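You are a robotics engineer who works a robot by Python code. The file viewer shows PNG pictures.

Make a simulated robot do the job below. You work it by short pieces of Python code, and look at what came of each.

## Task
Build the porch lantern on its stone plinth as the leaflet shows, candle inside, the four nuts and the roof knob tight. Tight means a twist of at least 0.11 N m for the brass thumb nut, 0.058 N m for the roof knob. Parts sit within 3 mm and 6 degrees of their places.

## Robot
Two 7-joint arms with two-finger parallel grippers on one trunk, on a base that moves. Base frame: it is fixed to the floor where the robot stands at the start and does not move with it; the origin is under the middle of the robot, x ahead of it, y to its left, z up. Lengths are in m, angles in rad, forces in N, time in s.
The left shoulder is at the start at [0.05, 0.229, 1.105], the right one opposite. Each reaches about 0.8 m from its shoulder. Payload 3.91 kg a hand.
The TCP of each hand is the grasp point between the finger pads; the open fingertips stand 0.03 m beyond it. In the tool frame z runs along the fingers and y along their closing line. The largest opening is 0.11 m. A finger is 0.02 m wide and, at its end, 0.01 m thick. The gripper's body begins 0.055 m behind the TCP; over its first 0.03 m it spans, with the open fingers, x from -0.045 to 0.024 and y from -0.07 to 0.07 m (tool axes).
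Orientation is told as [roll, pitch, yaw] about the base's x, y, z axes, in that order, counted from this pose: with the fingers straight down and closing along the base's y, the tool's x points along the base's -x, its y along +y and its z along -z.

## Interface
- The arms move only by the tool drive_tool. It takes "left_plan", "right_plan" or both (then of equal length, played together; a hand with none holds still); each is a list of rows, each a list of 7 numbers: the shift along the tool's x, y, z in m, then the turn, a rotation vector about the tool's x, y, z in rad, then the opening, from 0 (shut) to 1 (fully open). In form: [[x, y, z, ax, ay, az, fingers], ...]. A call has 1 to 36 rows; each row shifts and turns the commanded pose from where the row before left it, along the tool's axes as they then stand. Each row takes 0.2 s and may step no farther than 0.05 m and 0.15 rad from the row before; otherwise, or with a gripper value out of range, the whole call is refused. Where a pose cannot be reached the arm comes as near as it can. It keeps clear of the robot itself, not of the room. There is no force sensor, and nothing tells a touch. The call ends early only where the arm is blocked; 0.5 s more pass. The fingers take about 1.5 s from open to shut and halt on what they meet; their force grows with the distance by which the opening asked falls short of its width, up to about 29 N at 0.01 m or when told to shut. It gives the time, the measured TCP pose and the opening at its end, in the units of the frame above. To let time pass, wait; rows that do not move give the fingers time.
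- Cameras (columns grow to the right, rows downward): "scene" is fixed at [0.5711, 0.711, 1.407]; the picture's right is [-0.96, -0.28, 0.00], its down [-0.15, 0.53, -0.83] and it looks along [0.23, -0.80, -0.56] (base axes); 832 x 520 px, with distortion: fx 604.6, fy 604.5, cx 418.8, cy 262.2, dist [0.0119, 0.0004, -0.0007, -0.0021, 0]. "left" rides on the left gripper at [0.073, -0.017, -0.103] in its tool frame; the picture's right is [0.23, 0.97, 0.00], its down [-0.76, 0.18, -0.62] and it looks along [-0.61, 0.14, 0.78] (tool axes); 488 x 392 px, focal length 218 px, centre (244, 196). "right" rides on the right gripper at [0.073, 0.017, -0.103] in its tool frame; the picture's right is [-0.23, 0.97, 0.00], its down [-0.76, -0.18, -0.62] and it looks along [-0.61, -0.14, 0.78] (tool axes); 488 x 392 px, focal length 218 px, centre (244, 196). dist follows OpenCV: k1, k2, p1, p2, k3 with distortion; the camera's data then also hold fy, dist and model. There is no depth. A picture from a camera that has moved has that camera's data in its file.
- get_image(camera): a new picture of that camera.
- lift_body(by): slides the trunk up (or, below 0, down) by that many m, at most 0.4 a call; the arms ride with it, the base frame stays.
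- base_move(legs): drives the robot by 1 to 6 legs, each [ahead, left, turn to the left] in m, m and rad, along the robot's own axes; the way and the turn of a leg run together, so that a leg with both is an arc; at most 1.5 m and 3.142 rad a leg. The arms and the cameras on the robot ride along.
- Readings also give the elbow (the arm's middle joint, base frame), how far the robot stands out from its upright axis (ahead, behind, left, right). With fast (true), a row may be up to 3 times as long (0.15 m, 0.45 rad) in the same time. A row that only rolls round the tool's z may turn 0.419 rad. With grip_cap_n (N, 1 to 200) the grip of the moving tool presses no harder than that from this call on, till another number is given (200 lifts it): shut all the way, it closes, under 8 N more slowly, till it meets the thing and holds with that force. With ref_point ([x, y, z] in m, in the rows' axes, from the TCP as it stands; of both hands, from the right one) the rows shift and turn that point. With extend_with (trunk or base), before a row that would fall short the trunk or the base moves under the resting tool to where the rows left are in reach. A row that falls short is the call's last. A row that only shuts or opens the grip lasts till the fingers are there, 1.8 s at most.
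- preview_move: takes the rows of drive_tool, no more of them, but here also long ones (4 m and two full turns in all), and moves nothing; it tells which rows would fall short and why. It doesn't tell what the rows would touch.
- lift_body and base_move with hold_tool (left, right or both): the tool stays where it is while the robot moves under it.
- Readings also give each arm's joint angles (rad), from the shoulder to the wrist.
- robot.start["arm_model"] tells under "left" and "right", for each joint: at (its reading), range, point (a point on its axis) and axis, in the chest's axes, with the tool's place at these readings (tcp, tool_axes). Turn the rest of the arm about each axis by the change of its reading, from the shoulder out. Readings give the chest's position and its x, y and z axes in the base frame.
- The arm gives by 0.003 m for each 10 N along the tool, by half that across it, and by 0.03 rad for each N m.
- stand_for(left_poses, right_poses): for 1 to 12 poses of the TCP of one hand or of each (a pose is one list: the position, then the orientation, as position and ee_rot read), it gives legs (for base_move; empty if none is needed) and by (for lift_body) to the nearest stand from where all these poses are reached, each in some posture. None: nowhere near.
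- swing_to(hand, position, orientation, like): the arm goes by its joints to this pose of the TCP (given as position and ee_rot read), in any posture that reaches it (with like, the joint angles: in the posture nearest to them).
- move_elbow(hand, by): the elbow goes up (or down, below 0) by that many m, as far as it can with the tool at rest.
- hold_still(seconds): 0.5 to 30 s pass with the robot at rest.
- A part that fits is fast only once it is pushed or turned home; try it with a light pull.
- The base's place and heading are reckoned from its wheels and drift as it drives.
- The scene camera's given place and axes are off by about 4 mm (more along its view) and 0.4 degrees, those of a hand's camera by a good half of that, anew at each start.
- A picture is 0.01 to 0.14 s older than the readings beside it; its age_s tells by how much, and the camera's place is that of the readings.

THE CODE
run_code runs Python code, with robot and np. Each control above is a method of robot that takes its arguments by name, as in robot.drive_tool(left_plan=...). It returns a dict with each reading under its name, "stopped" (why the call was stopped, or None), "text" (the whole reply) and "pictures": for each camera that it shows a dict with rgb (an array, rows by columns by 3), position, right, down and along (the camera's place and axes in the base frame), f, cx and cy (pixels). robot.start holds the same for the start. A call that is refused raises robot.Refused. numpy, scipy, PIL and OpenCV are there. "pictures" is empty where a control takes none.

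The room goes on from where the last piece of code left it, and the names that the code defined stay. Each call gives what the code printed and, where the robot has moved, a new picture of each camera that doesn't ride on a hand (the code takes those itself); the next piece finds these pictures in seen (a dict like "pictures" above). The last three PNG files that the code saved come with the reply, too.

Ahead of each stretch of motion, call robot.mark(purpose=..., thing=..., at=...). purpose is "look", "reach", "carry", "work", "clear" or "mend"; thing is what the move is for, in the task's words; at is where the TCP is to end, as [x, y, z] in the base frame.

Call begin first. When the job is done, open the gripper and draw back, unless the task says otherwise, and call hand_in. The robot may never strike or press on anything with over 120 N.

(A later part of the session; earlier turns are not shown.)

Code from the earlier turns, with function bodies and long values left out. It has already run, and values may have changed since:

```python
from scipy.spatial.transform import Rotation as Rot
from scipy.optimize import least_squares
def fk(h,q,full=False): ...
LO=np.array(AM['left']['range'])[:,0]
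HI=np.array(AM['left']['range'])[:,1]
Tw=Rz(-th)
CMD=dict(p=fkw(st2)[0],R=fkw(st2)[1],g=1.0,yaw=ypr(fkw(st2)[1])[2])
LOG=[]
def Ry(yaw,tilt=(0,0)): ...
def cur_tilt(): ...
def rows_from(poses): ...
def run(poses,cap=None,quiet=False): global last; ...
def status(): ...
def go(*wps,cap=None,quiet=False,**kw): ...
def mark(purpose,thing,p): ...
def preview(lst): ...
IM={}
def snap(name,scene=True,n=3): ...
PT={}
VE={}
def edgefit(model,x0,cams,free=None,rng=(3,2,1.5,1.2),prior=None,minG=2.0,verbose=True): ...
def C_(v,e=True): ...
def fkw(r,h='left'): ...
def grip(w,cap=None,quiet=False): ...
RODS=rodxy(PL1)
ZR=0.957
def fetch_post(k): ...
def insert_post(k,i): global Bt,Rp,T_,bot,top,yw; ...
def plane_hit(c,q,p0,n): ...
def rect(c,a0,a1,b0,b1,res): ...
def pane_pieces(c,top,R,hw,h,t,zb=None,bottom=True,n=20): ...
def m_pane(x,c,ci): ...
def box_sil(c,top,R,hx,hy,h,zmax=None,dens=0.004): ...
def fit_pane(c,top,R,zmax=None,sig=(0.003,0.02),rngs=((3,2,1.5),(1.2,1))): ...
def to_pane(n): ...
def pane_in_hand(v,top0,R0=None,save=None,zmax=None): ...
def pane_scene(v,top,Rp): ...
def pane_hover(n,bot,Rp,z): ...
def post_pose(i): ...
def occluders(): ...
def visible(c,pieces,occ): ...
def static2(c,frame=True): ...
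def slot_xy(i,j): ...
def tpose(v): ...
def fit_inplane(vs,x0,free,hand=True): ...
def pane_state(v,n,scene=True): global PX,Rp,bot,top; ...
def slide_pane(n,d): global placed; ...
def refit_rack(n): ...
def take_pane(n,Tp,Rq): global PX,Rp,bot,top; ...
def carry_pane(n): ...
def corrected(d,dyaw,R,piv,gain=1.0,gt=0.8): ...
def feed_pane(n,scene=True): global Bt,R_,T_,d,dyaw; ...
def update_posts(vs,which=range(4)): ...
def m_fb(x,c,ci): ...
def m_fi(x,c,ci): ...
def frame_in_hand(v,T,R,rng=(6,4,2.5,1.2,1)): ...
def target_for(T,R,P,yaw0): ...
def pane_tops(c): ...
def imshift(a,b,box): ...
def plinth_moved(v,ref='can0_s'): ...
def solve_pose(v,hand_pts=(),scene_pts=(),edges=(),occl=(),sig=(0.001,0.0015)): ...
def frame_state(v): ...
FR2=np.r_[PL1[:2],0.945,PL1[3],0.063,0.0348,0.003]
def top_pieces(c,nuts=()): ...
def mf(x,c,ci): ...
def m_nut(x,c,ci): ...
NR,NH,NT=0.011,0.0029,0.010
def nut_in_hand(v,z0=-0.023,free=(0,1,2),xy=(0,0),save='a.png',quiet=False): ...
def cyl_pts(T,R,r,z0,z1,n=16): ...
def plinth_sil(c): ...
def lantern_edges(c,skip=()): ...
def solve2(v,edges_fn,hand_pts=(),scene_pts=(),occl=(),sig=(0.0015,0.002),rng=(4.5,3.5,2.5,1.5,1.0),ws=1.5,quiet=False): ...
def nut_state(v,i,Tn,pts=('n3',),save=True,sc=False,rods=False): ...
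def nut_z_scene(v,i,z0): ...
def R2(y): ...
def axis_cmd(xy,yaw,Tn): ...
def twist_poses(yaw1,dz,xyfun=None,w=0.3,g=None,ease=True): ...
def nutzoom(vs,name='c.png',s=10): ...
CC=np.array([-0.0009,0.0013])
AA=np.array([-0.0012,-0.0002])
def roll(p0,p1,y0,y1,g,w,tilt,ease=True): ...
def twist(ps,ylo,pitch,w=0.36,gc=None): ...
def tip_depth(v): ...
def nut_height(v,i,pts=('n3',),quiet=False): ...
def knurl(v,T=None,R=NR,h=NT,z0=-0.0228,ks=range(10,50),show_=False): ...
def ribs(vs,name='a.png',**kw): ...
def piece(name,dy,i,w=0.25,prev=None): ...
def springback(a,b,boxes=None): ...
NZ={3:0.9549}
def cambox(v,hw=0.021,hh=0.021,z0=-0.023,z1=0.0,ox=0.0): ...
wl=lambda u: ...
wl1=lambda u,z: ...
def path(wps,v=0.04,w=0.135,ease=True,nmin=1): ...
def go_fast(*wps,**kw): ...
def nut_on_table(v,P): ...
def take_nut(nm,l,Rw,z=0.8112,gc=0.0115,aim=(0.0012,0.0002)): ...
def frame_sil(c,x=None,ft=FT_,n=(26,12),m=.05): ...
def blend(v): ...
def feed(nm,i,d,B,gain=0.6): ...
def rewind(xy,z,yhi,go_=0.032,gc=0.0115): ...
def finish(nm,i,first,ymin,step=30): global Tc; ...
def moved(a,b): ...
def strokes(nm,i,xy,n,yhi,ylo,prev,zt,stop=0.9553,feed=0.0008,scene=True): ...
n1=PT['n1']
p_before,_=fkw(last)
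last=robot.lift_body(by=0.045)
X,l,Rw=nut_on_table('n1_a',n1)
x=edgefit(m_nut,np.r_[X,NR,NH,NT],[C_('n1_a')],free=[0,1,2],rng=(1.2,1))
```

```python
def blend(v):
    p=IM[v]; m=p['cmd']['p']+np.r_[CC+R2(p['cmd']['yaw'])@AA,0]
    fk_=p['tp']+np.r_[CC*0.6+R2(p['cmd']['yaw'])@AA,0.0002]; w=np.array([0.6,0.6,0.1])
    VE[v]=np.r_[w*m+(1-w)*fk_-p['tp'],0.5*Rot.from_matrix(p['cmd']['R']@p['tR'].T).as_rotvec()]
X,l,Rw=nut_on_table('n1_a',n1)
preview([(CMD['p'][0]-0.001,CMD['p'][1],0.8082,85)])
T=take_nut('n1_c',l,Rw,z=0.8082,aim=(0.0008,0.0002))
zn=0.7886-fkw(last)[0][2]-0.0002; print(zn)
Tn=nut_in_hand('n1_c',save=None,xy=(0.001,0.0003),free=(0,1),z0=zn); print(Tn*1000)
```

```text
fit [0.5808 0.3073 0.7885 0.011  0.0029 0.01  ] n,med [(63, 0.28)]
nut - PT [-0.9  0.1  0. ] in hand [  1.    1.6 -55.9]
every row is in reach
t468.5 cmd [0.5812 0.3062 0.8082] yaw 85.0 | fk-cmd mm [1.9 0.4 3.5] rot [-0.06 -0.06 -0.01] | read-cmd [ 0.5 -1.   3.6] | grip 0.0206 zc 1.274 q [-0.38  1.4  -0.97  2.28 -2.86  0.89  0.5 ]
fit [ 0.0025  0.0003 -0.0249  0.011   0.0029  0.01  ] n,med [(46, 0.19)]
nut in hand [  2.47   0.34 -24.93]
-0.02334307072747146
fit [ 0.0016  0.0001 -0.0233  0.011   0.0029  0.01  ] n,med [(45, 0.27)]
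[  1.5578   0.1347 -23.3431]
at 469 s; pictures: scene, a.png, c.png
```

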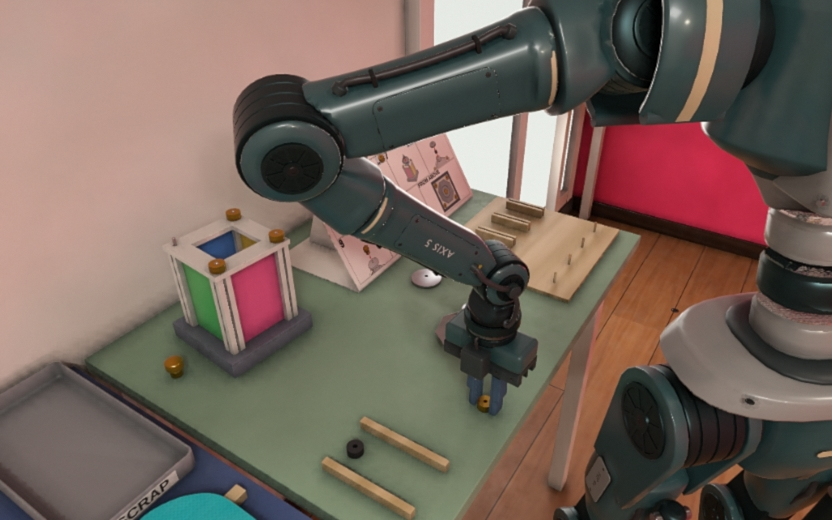

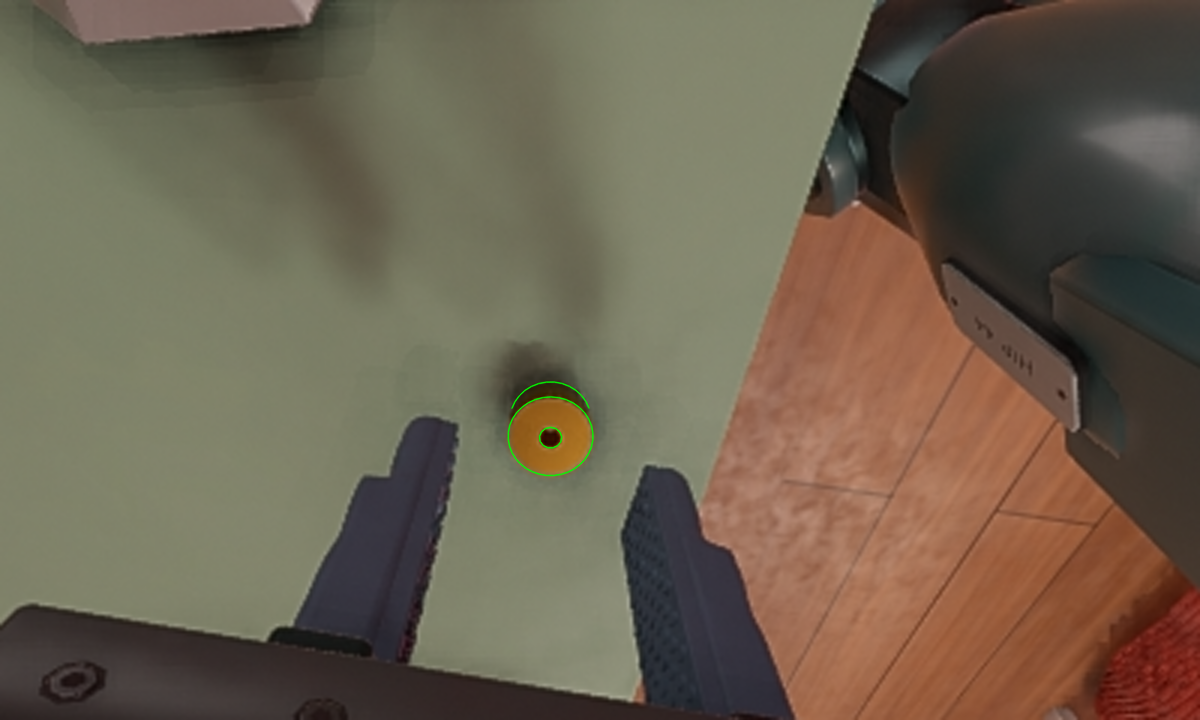

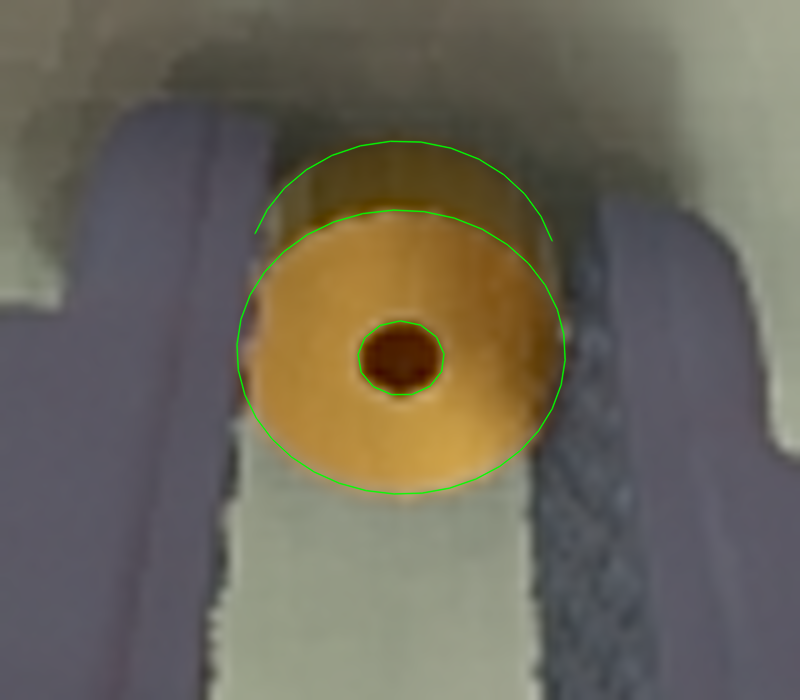

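```python
r2=RODS[2]; xy=axis_cmd(r2,135,Tn)
preview([(0.585,0.307,0.83,87),(0.68,0.33,0.905,100),(0.79,0.357,0.98,113),(0.95,0.395,1.022,129),(xy[0],xy[1],1.0,135),(xy[0],xy[1],0.975,135),(xy[0],xy[1],0.975,0)])
mark('carry','brass thumb nut',[r2[0],r2[1],0.983])
go(dict(dp=[0.004,0.001,0.024],yaw=87,v=0.011),dict(p=[0.68,0.33,0.905],yaw=100,v=0.028),dict(p=[0.79,0.357,0.98],yaw=113),dict(p=[0.97,0.398,1.02],yaw=130),dict(p=[xy[0],xy[1],1.0],yaw=135,v=0.012),v=0.035)
snap('n1_d'); Tn=nut_in_hand('n1_d',save=None,xy=Tn[:2],free=(0,1),z0=Tn[2]); print(Tn*1000)
PTS=('cap','sp')
d,B,Rw=nut_state('n1_d',2,Tn,pts=PTS,sc=False); print(last['left_elbow'],last['text'].split('\n')[-6])
```

```text
every row is in reach
t473.6 cmd [1.0312 0.4095 1.    ] yaw 135.0 | fk-cmd mm [1.9 0.5 2.3] rot [-0.13  0.17  0.06] | read-cmd [ 2.1 -0.4  2.4] | grip 0.0206 zc 1.274 q [-1.17  2.24 -0.68  0.84 -2.73 -1.03  1.97]
fit [ 0.0014  0.     -0.0233  0.011   0.0029  0.01  ] n,med [(45, 0.19)]
[  1.4389   0.0128 -23.3431]
 hand pts [] scene pts [] edges 93 0.17
 true-cmd [ 2.3 -0.7  1.9] [-0.07  0.68  0.05]
nut bottom off [ 1.8 -1.3] above tip 11.6 mm above frame 24.0 tilt [-0.07  0.93]
[0.8406, 0.0799, 1.3355] left joints allow a turn about the tool's z of: [4.887, -1.047]
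at 474 s; pictures: scene, a.png, b.png
```

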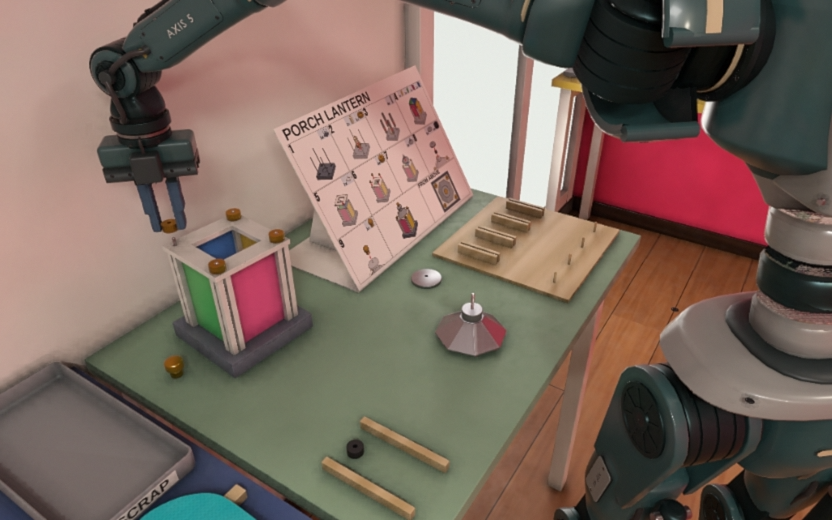

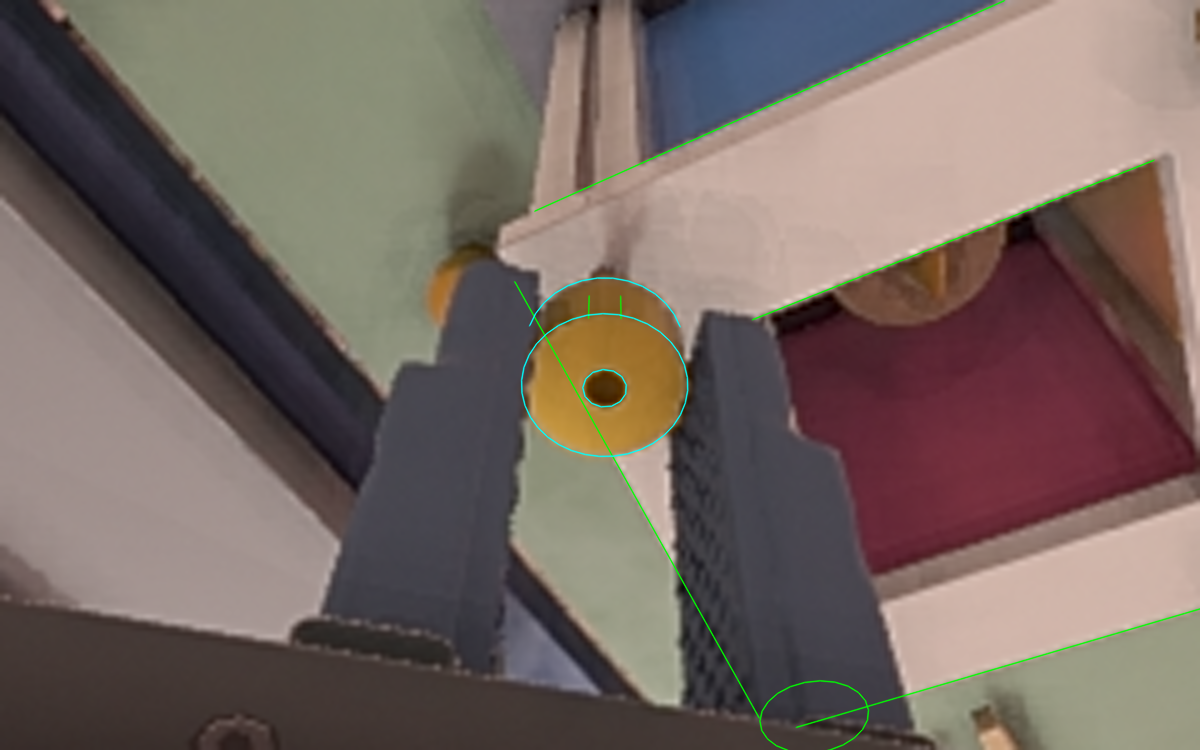

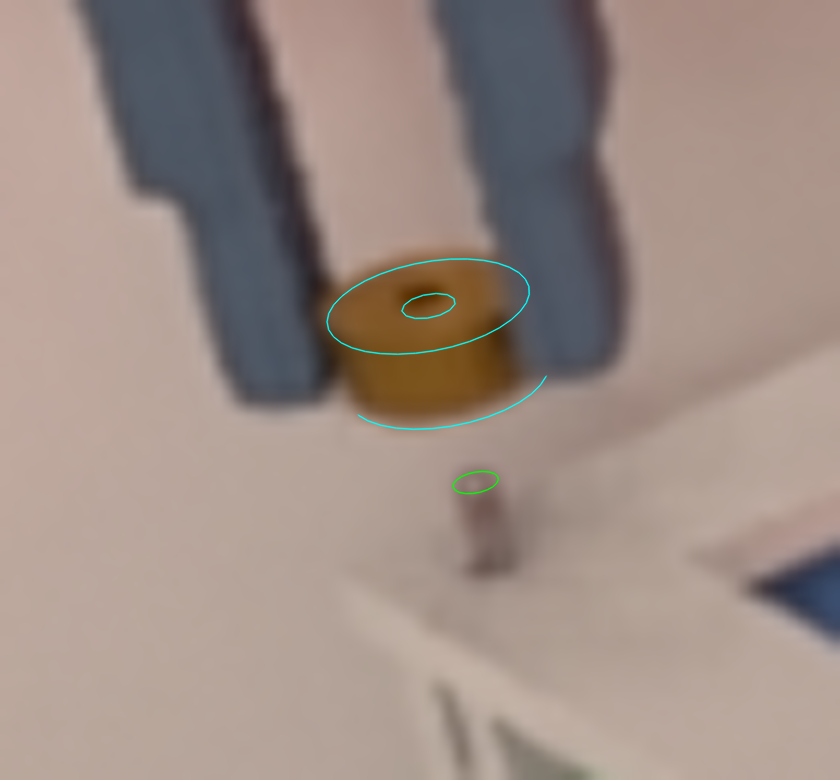

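```python
FR2[:2]+=[0.0004,0.00065]
d,B,Rw=nut_state('n1_d',2,Tn,pts=PTS,sc=True,save=False)
t0=cur_tilt(); wp=dict(dp=[d[0]*0.9-0.0002,d[1]*0.9,-(B[2]-ZR-0.003)],tilt=(0,-0.15),v=0.003)
preview([(CMD['p'][0]+d[0],CMD['p'][1]+d[1],0.99,135),(CMD['p'][0]+d[0],CMD['p'][1]+d[1],0.975,135),(CMD['p'][0]+d[0],CMD['p'][1]+d[1],0.975,0),(CMD['p'][0]+d[0],CMD['p'][1]+d[1],0.975,-135)])
go(wp)
snap('n1_e'); d,B,Rw=nut_state('n1_e',2,Tn,pts=PTS,sc=False,save=False); d,B,Rw=nut_state('n1_e',2,Tn,pts=PTS,sc=True)
```

```text
hand pts [] scene pts [0.06 0.05] edges 110 0.27
 true-cmd [ 2.6 -0.3  3.2] [-0.06  0.22  0.11]
nut bottom off [ 2.4 -0.9] above tip 12.8 mm above frame 25.2 tilt [-0.06  0.47]
left hand would fall short: row 2, 3, 4 (row 2: joint 1, 5 at its end (1 is at the shoulder); short by 0.005 m and 0.0 rad; another posture of the arm reaches the last pose; with extend_with the robot looks for a place from which the rows are in reach)
t474.8 cmd [1.0288 0.4103 0.9902] yaw 135.0 | fk-cmd mm [1.4 0.7 2.4] rot [ 0.11 -0.02  0.17] | read-cmd [ 1.1 -1.1  2.3] | grip 0.0206 zc 1.274 q [-1.18  2.24 -0.67  0.87 -2.72 -0.99  1.96]
 hand pts [] scene pts [] edges 112 0.26
 true-cmd [ 1.3 -0.3  2.2] [0.04 0.38 0.2 ]
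nut bottom off [-1.2 -0.1] above tip 2.0 mm above frame 14.4 tilt [0.04 0.23]
 hand pts [] scene pts [0.07 0.08] edges 111 0.28
 true-cmd [ 1.3 -0.3  2.5] [0.07 0.21 0.19]
nut bottom off [-1.1 -0. ] above tip 2.4 mm above frame 14.8 tilt [0.07 0.06]
at 475 s; pictures: scene, a.png, b.png
```

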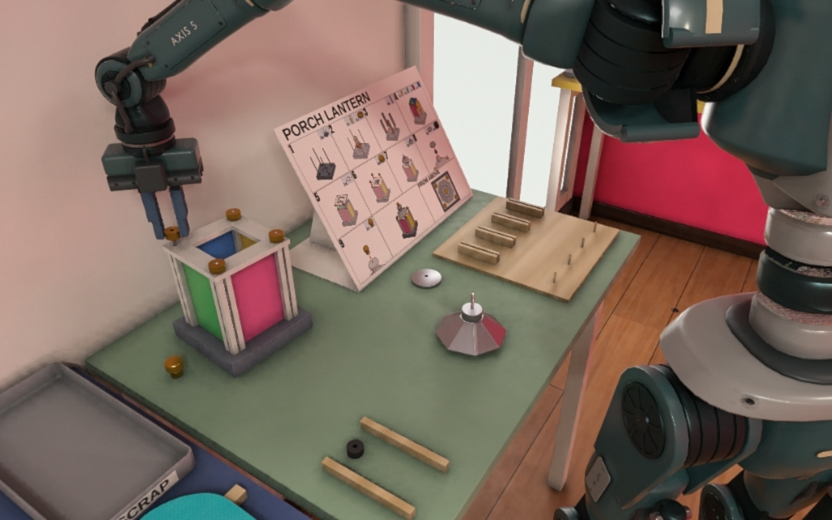

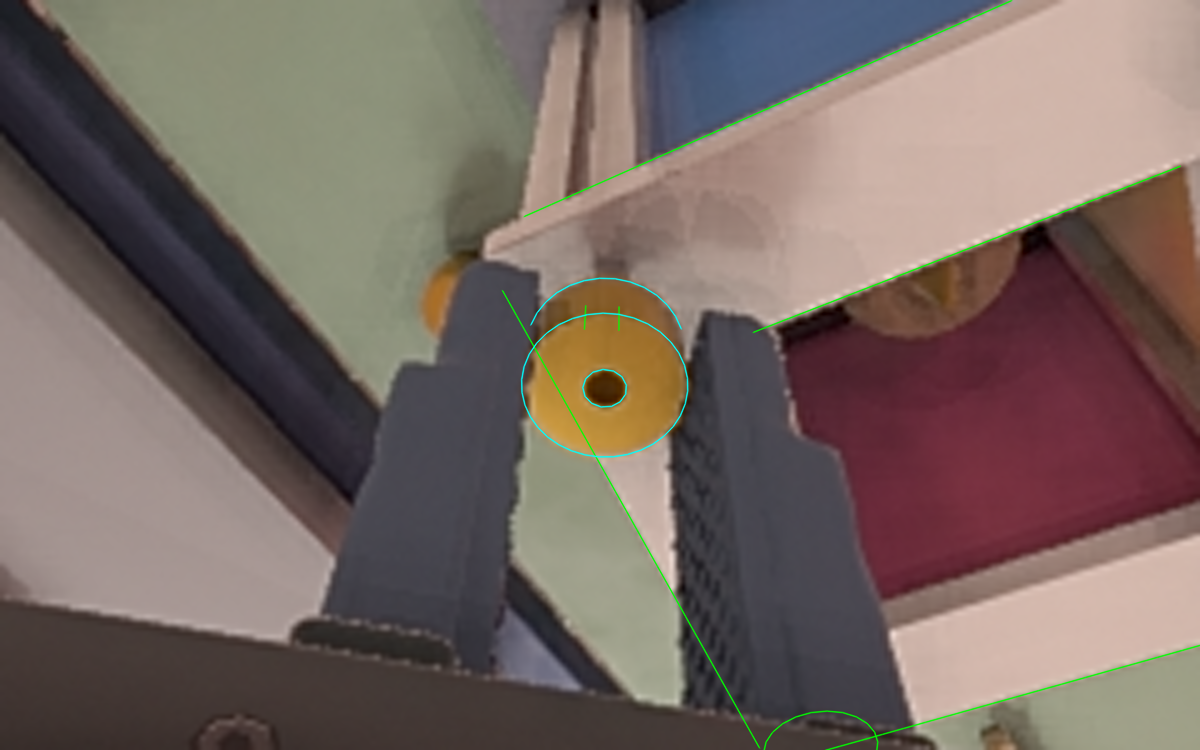

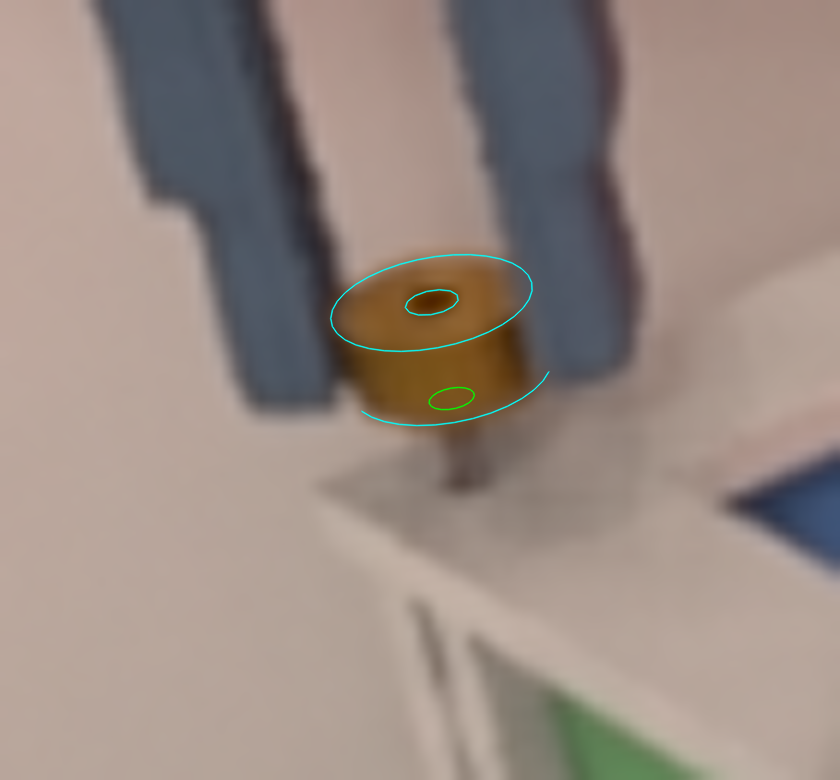

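```python
p=CMD['p'].copy()
def preview2(poses): print(robot.preview_move(left_plan=rows_from(poses))['text'])
t=cur_tilt()
P=lambda dz,yaw:(p+[0.001,0,dz],Ry(yaw,t),CMD['g'],yaw)
preview2([P(-0.002*k,135) for k in range(1,11)])
preview2([P(-0.002*k,135) for k in range(1,7)]+[P(-0.012-0.0003*k,135-20*k) for k in range(1,14)])
print([ (round(L_['r']['clock'],1),L_['r']['left_joint angles']) for L_ in LOG[-3:]])
```

```text
left hand would fall short: row 7, 10 (row 7: joint 1, 5 at its end (1 is at the shoulder); short by 0.003 m and 0.0 rad; another posture of the arm reaches the last pose; with extend_with the robot looks for a place from which the rows are in reach)
left hand would fall short: row 14, 15, 16, 17, 18, 19 (row 14: joint 1, 5 at its end (1 is at the shoulder); short by 0.003 m and 0.279 rad; another posture of the arm reaches the last pose; with extend_with the robot looks for a place from which the rows are in reach)
[(468.5, [-0.377, 1.4, -0.972, 2.279, -2.862, 0.887, 0.496]), (473.6, [-1.168, 2.243, -0.681, 0.845, -2.733, -1.035, 1.967]), (474.8, [-1.176, 2.244, -0.674, 0.874, -2.724, -0.993, 1.957])]
at 475 s; pictures: scene
```

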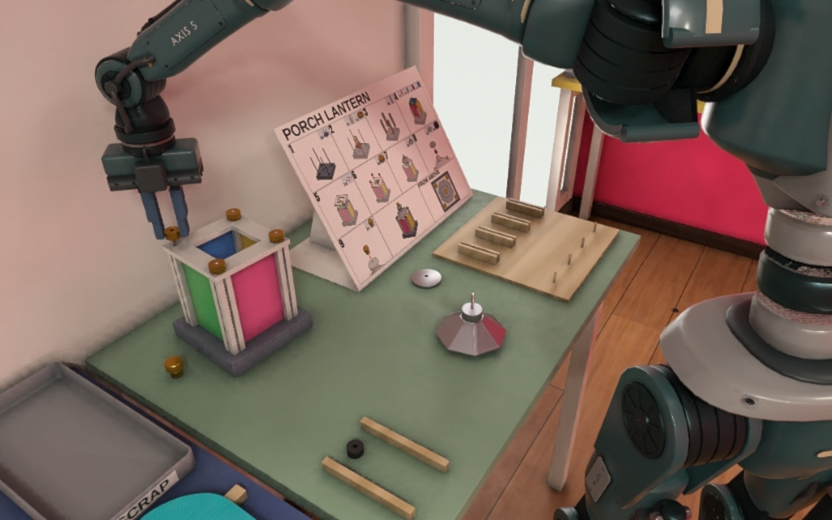

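```python
print(LO,HI)
def to_chest(p,R,r=None,dz=0):
    r=last if r is None else r; Rc=np.array(r['chest axes']).T; Rc=Rot.from_matrix(Rc).as_matrix()
    return Rc.T@(Tw.T@p-np.array(r['chest position'])-[0,0,dz]),Rc.T@Tw.T@R
def ik_j(p,R,q0,j,val):
    idx=[k for k in range(7) if k!=j]
    def f(y):
        q=np.array(q0,float); q[idx]=y; q[j]=val; a,b=fk('left',q); return np.r_[(a-p)*10,Rot.from_matrix(b@R.T).as_rotvec()*2]
    s=least_squares(f,np.array(q0)[idx]); q=np.array(q0,float); q[idx]=s.x; q[j]=val; return q,s.cost
q0=np.array(last['left_joint angles']); p0,R0_=fkw(last)
for dz in(0,-0.02,-0.045,-0.06):
    pc,Rc=to_chest(p0+[0,0,-0.015],R0_,dz=dz); print('trunk',dz)
    q=q0.copy()
    for j1 in(-1.17,-1.1,-1.0,-0.9,-0.8,-0.6):
        q,cst=ik_j(pc,Rc,q,0,j1); print('  ',np.round(q,2),'%.1e'%cst)
```

```text
[-1.1519 -0.4014 -2.5656  0.0349 -2.8623 -2.0071 -3.002 ] [2.9671 2.5656 2.5656 2.5133 2.8623 2.0071 3.002 ]
trunk 0
   [-1.17  2.17 -0.53  0.85 -2.91 -0.96  2.04] 2.4e-26
   [-1.1   2.1  -0.4   0.85 -3.16 -0.95  2.14] 1.1e-23
   [-1.    1.93 -0.09  0.85 -3.68 -1.    2.36] 2.8e-24
   [-0.9   1.84  0.    0.9  -3.92 -1.02  2.45] 9.8e-04
   [-0.8   1.79  0.    0.95 -4.04 -1.03  2.51] 3.7e-03
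   [-0.6   1.68  0.    1.   -4.28 -1.08  2.59] 1.1e-02
trunk -0.02
   [-1.17  2.26 -0.7   0.88 -2.69 -1.    1.94] 1.5e-24
   [-1.1   2.2  -0.61  0.88 -2.89 -0.98  2.03] 4.8e-29
   [-1.    2.11 -0.45  0.88 -3.2  -0.97  2.16] 4.9e-22
   [-0.9   1.98 -0.26  0.88 -3.57 -1.    2.32] 9.9e-30
   [-0.8   1.82  0.    0.9  -4.01 -1.09  2.48] 1.9e-04
   [-0.6   1.72  0.    0.97 -4.24 -1.13  2.57] 3.8e-03
trunk -0.045
   [-1.17  2.33 -0.86  0.91 -2.51 -1.07  1.87] 5.7e-23
   [-1.1   2.29 -0.78  0.91 -2.68 -1.04  1.93] 1.1e-29
   [-1.    2.22 -0.66  0.91 -2.94 -1.    2.04] 1.4e-26
   [-0.9   2.13 -0.53  0.91 -3.22 -1.    2.17] 1.5e-24
   [-0.8   2.03 -0.38  0.91 -3.52 -1.02  2.3 ] 1.8e-21
   [-0.6   1.76  0.    0.93 -4.2  -1.19  2.54] 2.4e-04
trunk -0.06
   [-1.17  2.37 -0.94  0.92 -2.43 -1.11  1.84] 1.2e-30
   [-1.1   2.33 -0.86  0.92 -2.59 -1.08  1.89] 7.4e-30
   [-1.    2.27 -0.75  0.92 -2.83 -1.04  1.99] 6.0e-28
   [-0.9   2.19 -0.63  0.92 -3.08 -1.02  2.11] 1.4e-26
   [-0.8   2.11 -0.5   0.92 -3.35 -1.02  2.23] 1.0e-24
   [-0.6   1.88 -0.18  0.92 -3.97 -1.15  2.48] 1.1e-29
at 475 s; pictures: none, as the robot has not moved
```

```python
def lift(by,**kw):
    global last
    last=robot.lift_body(by=by,**kw)
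    if last['stopped']: print('!!!',last['text'])
    if not kw: CMD['p']=CMD['p']+[0,0,by]
    status()
go(dict(dp=[0.0009,0.0,-0.0005],v=0.001),quiet=True)
snap('n1_e2'); d,B,Rw=nut_state('n1_e2',2,Tn,pts=PTS,sc=True,save=False)
assert np.linalg.norm(d[:2])<0.001
lift(-round(B[2]-ZR+0.0035,4))
snap('n1_f'); Tq=nut_in_hand('n1_f',save=None,xy=Tn[:2],free=(0,1),z0=Tn[2],quiet=True); d,B,Rw=nut_state('n1_f',2,Tn,pts=PTS,sc=True); print(np.round((Tq-Tn)*1000,2))
```

```text
hand pts [] scene pts [0.   0.13] edges 108 0.27
 true-cmd [1.2 0.2 2.9] [0.04 0.2  0.16]
nut bottom off [-0.2  0.4] above tip 2.3 mm above frame 14.6 tilt [0.04 0.05]
t476.0 cmd [1.0297 0.4103 0.9839] yaw 135.0 | fk-cmd mm [ 0.9 -0.2  3.2] rot [0.09 0.09 0.04] | read-cmd [ 1.3 -0.3  3.3] | grip 0.0206 zc 1.268 q [-1.16  2.22 -0.64  0.87 -2.79 -0.99  1.99]
 hand pts [] scene pts [ 0.19 -0.01] edges 109 0.23
 true-cmd [1.5 0.  2.8] [0.02 0.19 0.14]
nut bottom off [0.  0.3] above tip -3.6 mm above frame 8.8 tilt [0.02 0.04]
[-0.07  0.02  0.  ]
at 476 s; pictures: scene, a.png, b.png
```

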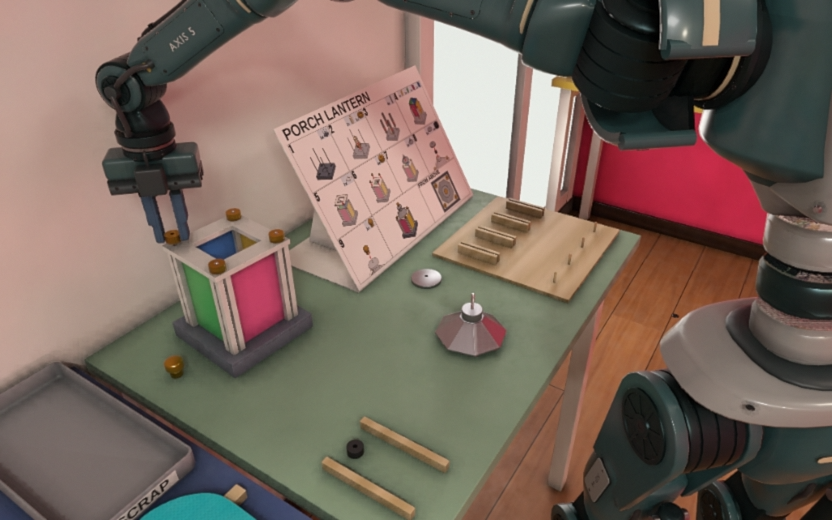

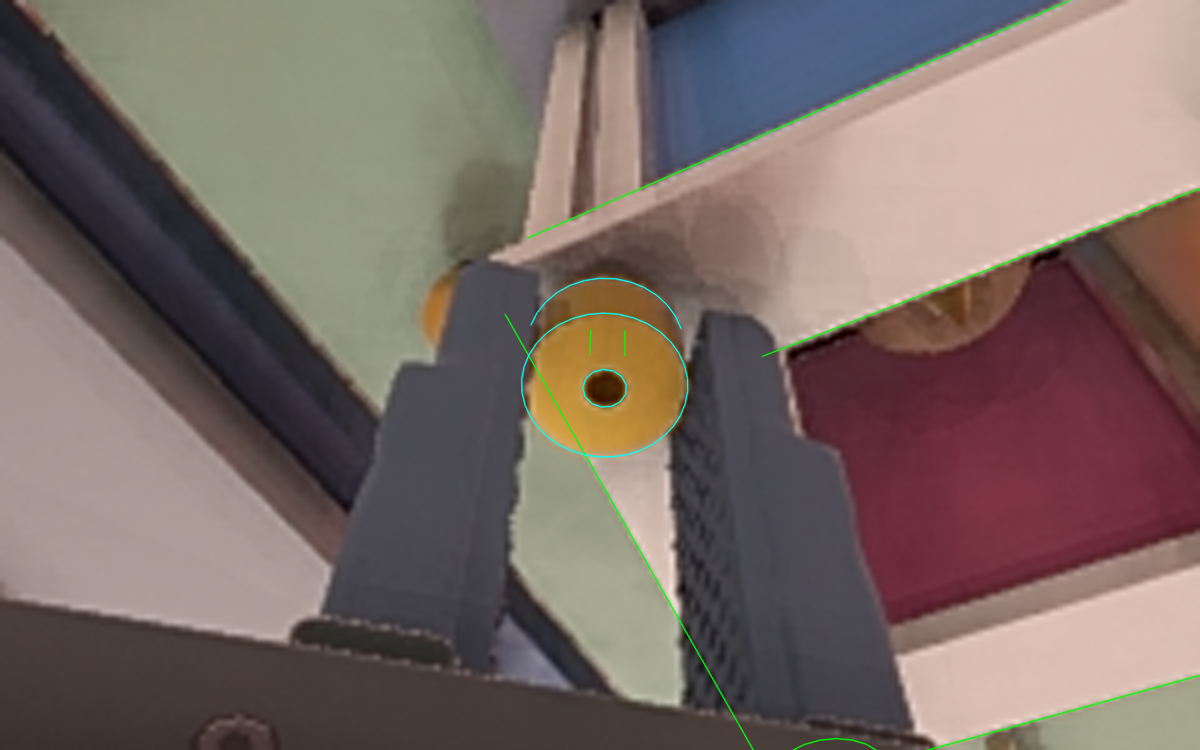

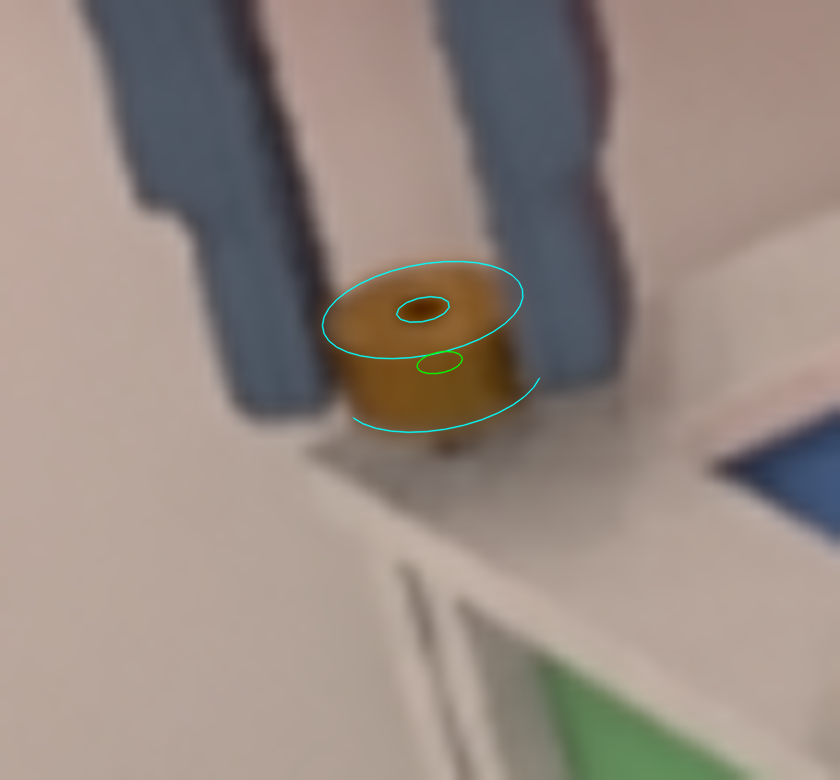

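```python
lift(-round(B[2]-0.9476,4))
snap('n1_g'); d,B,Rw=nut_state('n1_g',2,Tn,pts=PTS,sc=False)
xy=CMD['p'][:2]+R2(135)@(AA+Tn[:2])+d[:2]*0.5; print(xy,CMD['p'])
ps=twist_poses(-135,-0.0004,lambda y:xy-R2(y)@(AA+Tn[:2]),w=0.33); preview2(ps)
preview2(ps+[(ps[-1][0]-[0,0,0.001*k],)+ps[-1][1:] for k in range(1,8)])
```

```text
t476.8 cmd [1.0297 0.4103 0.9781] yaw 135.0 | fk-cmd mm [ 0.7 -0.9  4.8] rot [ 0.06  0.01 -0.  ] | read-cmd [-0.1 -0.6  4.6] | grip 0.0206 zc 1.263 q [-1.15  2.22 -0.64  0.87 -2.8  -0.99  1.99]
 hand pts [] scene pts [] edges 102 0.18
 true-cmd [ 1.5 -0.4  4.3] [0.04 0.11 0.03]
nut bottom off [ 0.1 -0.2] above tip -8.0 mm above frame 4.4 tilt [ 0.04 -0.04]
[1.0296 0.4107] [1.0297 0.4103 0.9781]
every row is in reach
every row is in reach
at 477 s; pictures: scene, a.png, b.png
```

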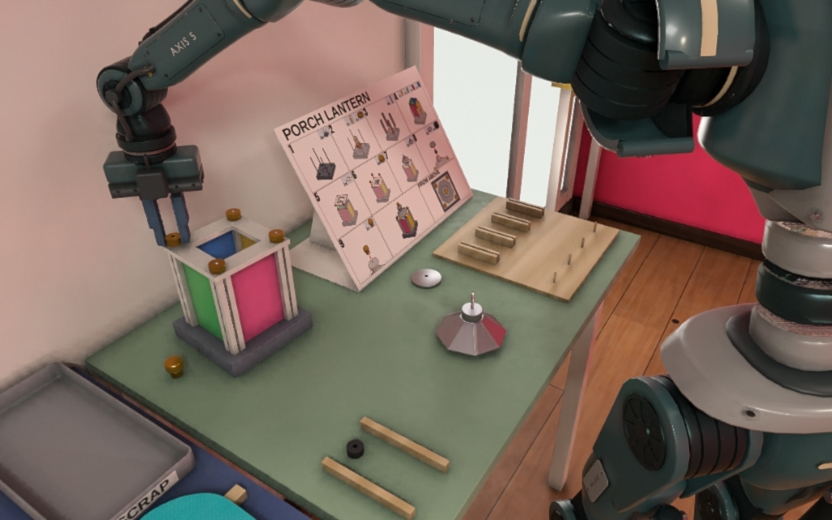

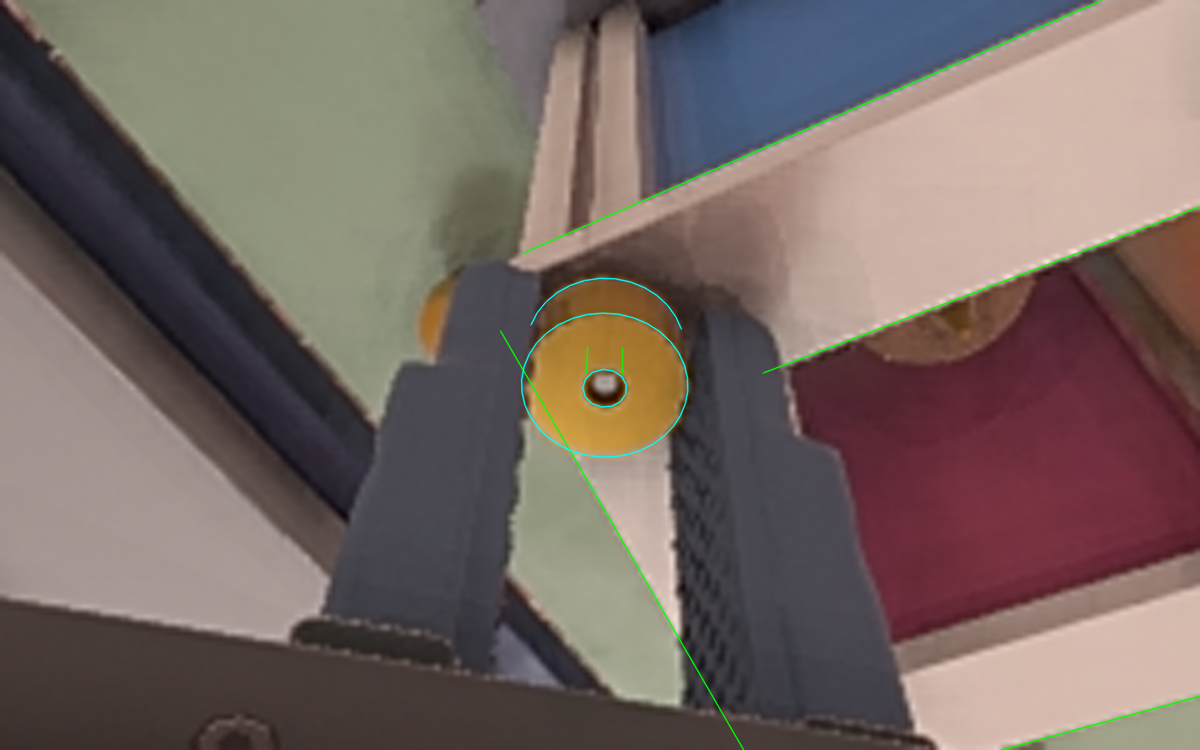

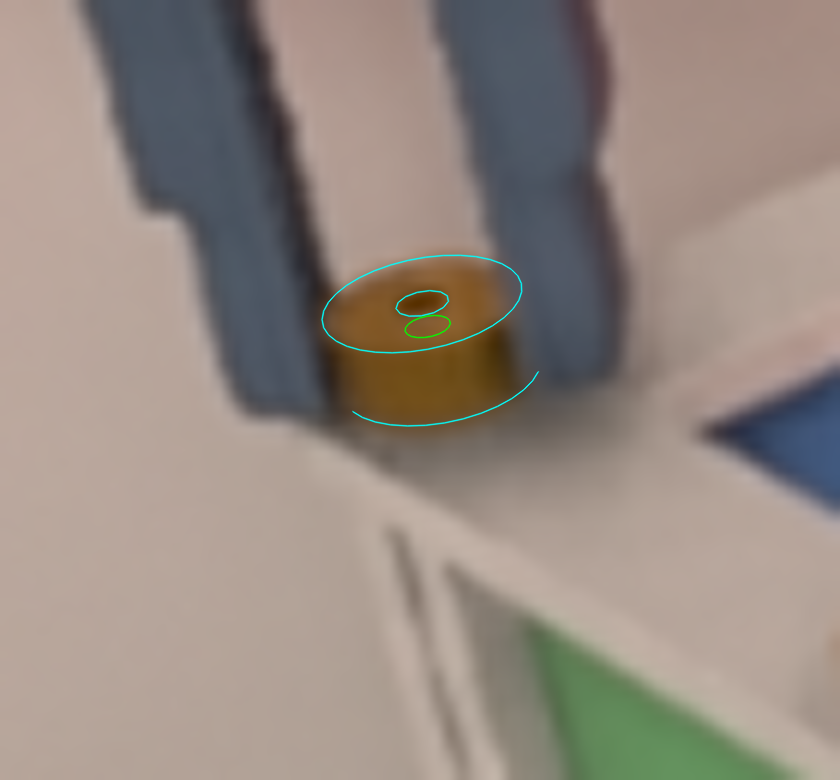

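```python
mark('work','brass thumb nut',[RODS[2][0],RODS[2][1],0.978])
run(ps)
snap('n1_h',scene=False); zt,_=nut_height('n1_h',2,PTS)
assert zt<0.9588
def stroke1(v,i,xy,yhi,ylo,prev,zt):
    hz=tpose(prev)[0][2]; z=CMD['p'][2]+np.clip(0.8*(zt+0.0225-hz),-0.0012,0.0015)
    run(twist(rewind(xy,z,yhi),ylo,0.0008),quiet=True); snap(v,scene=False)
    print('z %.4f'%z,'grip',last['left_grip_width'],np.round(last['left_joint angles'],2),end=' '); return nut_height(v,i,PTS)[0]
yhi=135 if last['left_grip_width']<0.0199 else 125
zt=stroke1('n1_i0',2,xy,yhi,-135,'n1_h',zt); nutzoom(['n1_g','n1_h','n1_i0'])
```

```text
t480.4 cmd [1.0299 0.4107 0.9777] yaw -135.0 | fk-cmd mm [0.3 0.3 2.2] rot [-0.21  0.3  -0.22] | read-cmd [ 0.9 -0.3  3.2] | grip 0.0195 zc 1.263 q [-1.14  2.19 -0.58  0.86 -2.88 -0.99 -2.7 ]
n1_h nut top 958.05 mm xy [ 0.4  -0.02] hand-nut 23.3 yaw true-cmd -0.16 tcp true-cmd [1.1 0.9 3.7]
z 0.9770 grip 0.0195 [-1.15  2.2  -0.59  0.85 -2.86 -0.99 -2.7 ] n1_i0 nut top 956.96 mm xy [ 0.02 -0.03] hand-nut 21.1 yaw true-cmd -0.21 tcp true-cmd [1.  0.7 1.6]
at 488 s; pictures: scene, c.png
```

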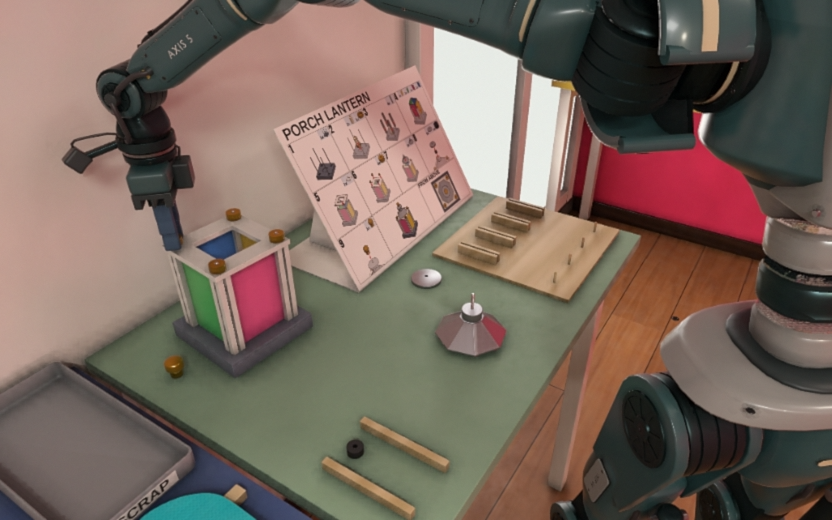

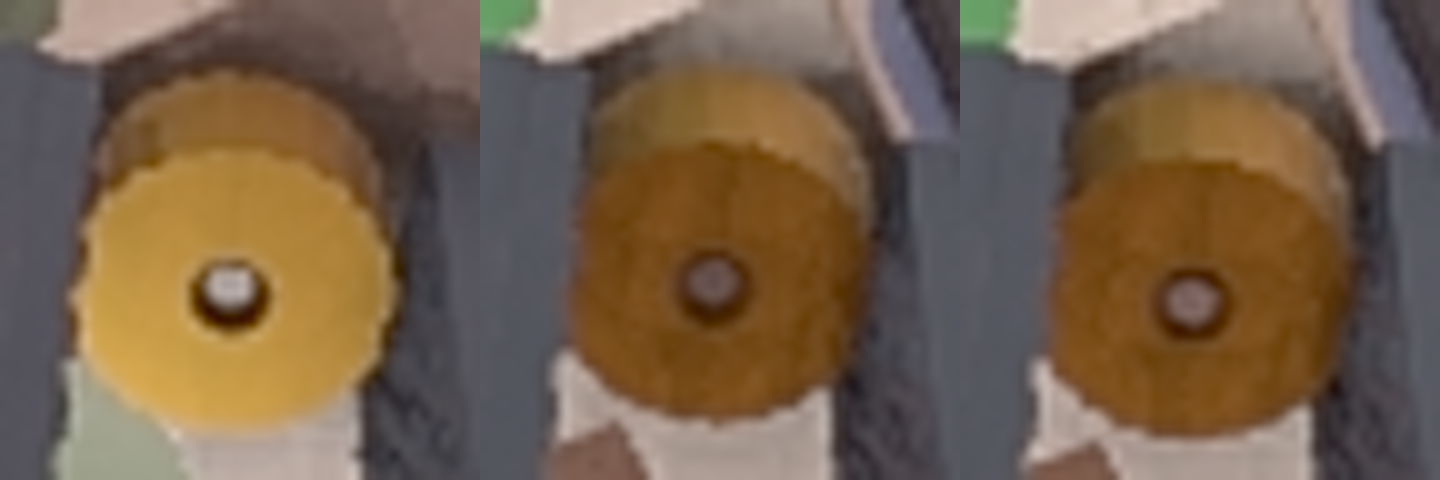

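```python
prev='n1_i0'
for k in(1,2,3):
    v='n1_i%d'%k; zt=stroke1(v,2,xy,135,-135,prev,zt); prev=v
    if last['left_grip_width']>0.0201: break
nutzoom(['n1_i1','n1_i2','n1_i3'] if 'n1_i3' in IM else [prev])
```

```text
z 0.9776 grip 0.0195 [-1.14  2.2  -0.59  0.86 -2.86 -0.98 -2.7 ] n1_i1 nut top 956.58 mm xy [ 0.01 -0.02] hand-nut 22.8 yaw true-cmd -0.14 tcp true-cmd [1.5 1.1 2.4]
z 0.9767 grip 0.0195 [-1.14  2.19 -0.59  0.85 -2.87 -0.99 -2.7 ] n1_i2 nut top 955.84 mm xy [-0.02 -0.01] hand-nut 23.8 yaw true-cmd -0.15 tcp true-cmd [1.4 1.1 3.6]
z 0.9750 grip 0.0195 [-1.17  2.21 -0.62  0.86 -2.81 -0.99 -2.73] n1_i3 nut top 955.19 mm xy [ 0.   -0.02] hand-nut 22.8 yaw true-cmd -0.39 tcp true-cmd [1.3 1.  3.6]
at 510 s; pictures: scene, c.png
```

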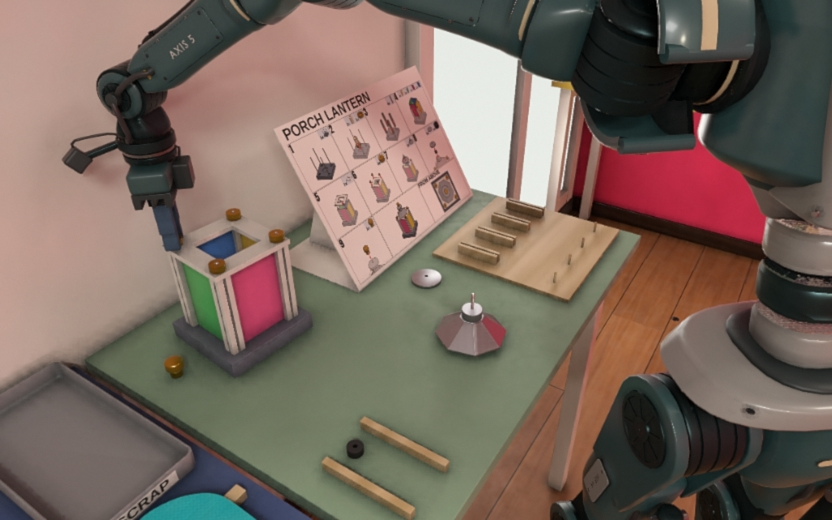

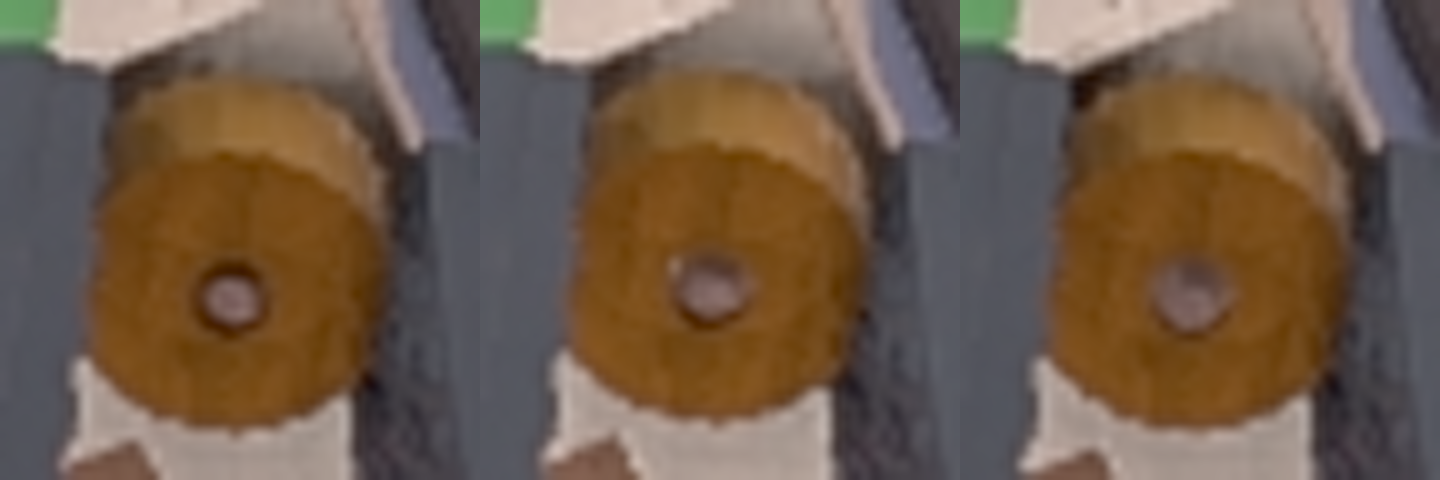

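```python
run(rewind(xy,0.9746,135),quiet=True)
print(finish('n1_k',2,110,-135))
```

```text
start grip 0.0195
n1_k1 yaw 25 grip 0.0195 fk yaw lag -0.09 read lag -0.15 rib 4.7@15
n1_k2 yaw -5 grip 0.0203 fk yaw lag 0.17 read lag 0.17 rib 6.7@-119
n1_k0 24: 2.4@-3 grip 0.0195
n1_k1 24: 4.7@15 grip 0.0195
n1_k2 24: 6.7@-119 grip 0.0203
 shift deg -0.5 corr 0.78 (at 0: 0.76)
 shift deg 6.0 corr 0.61 (at 0: -0.43)
True
at 517 s; pictures: scene, a.png
```

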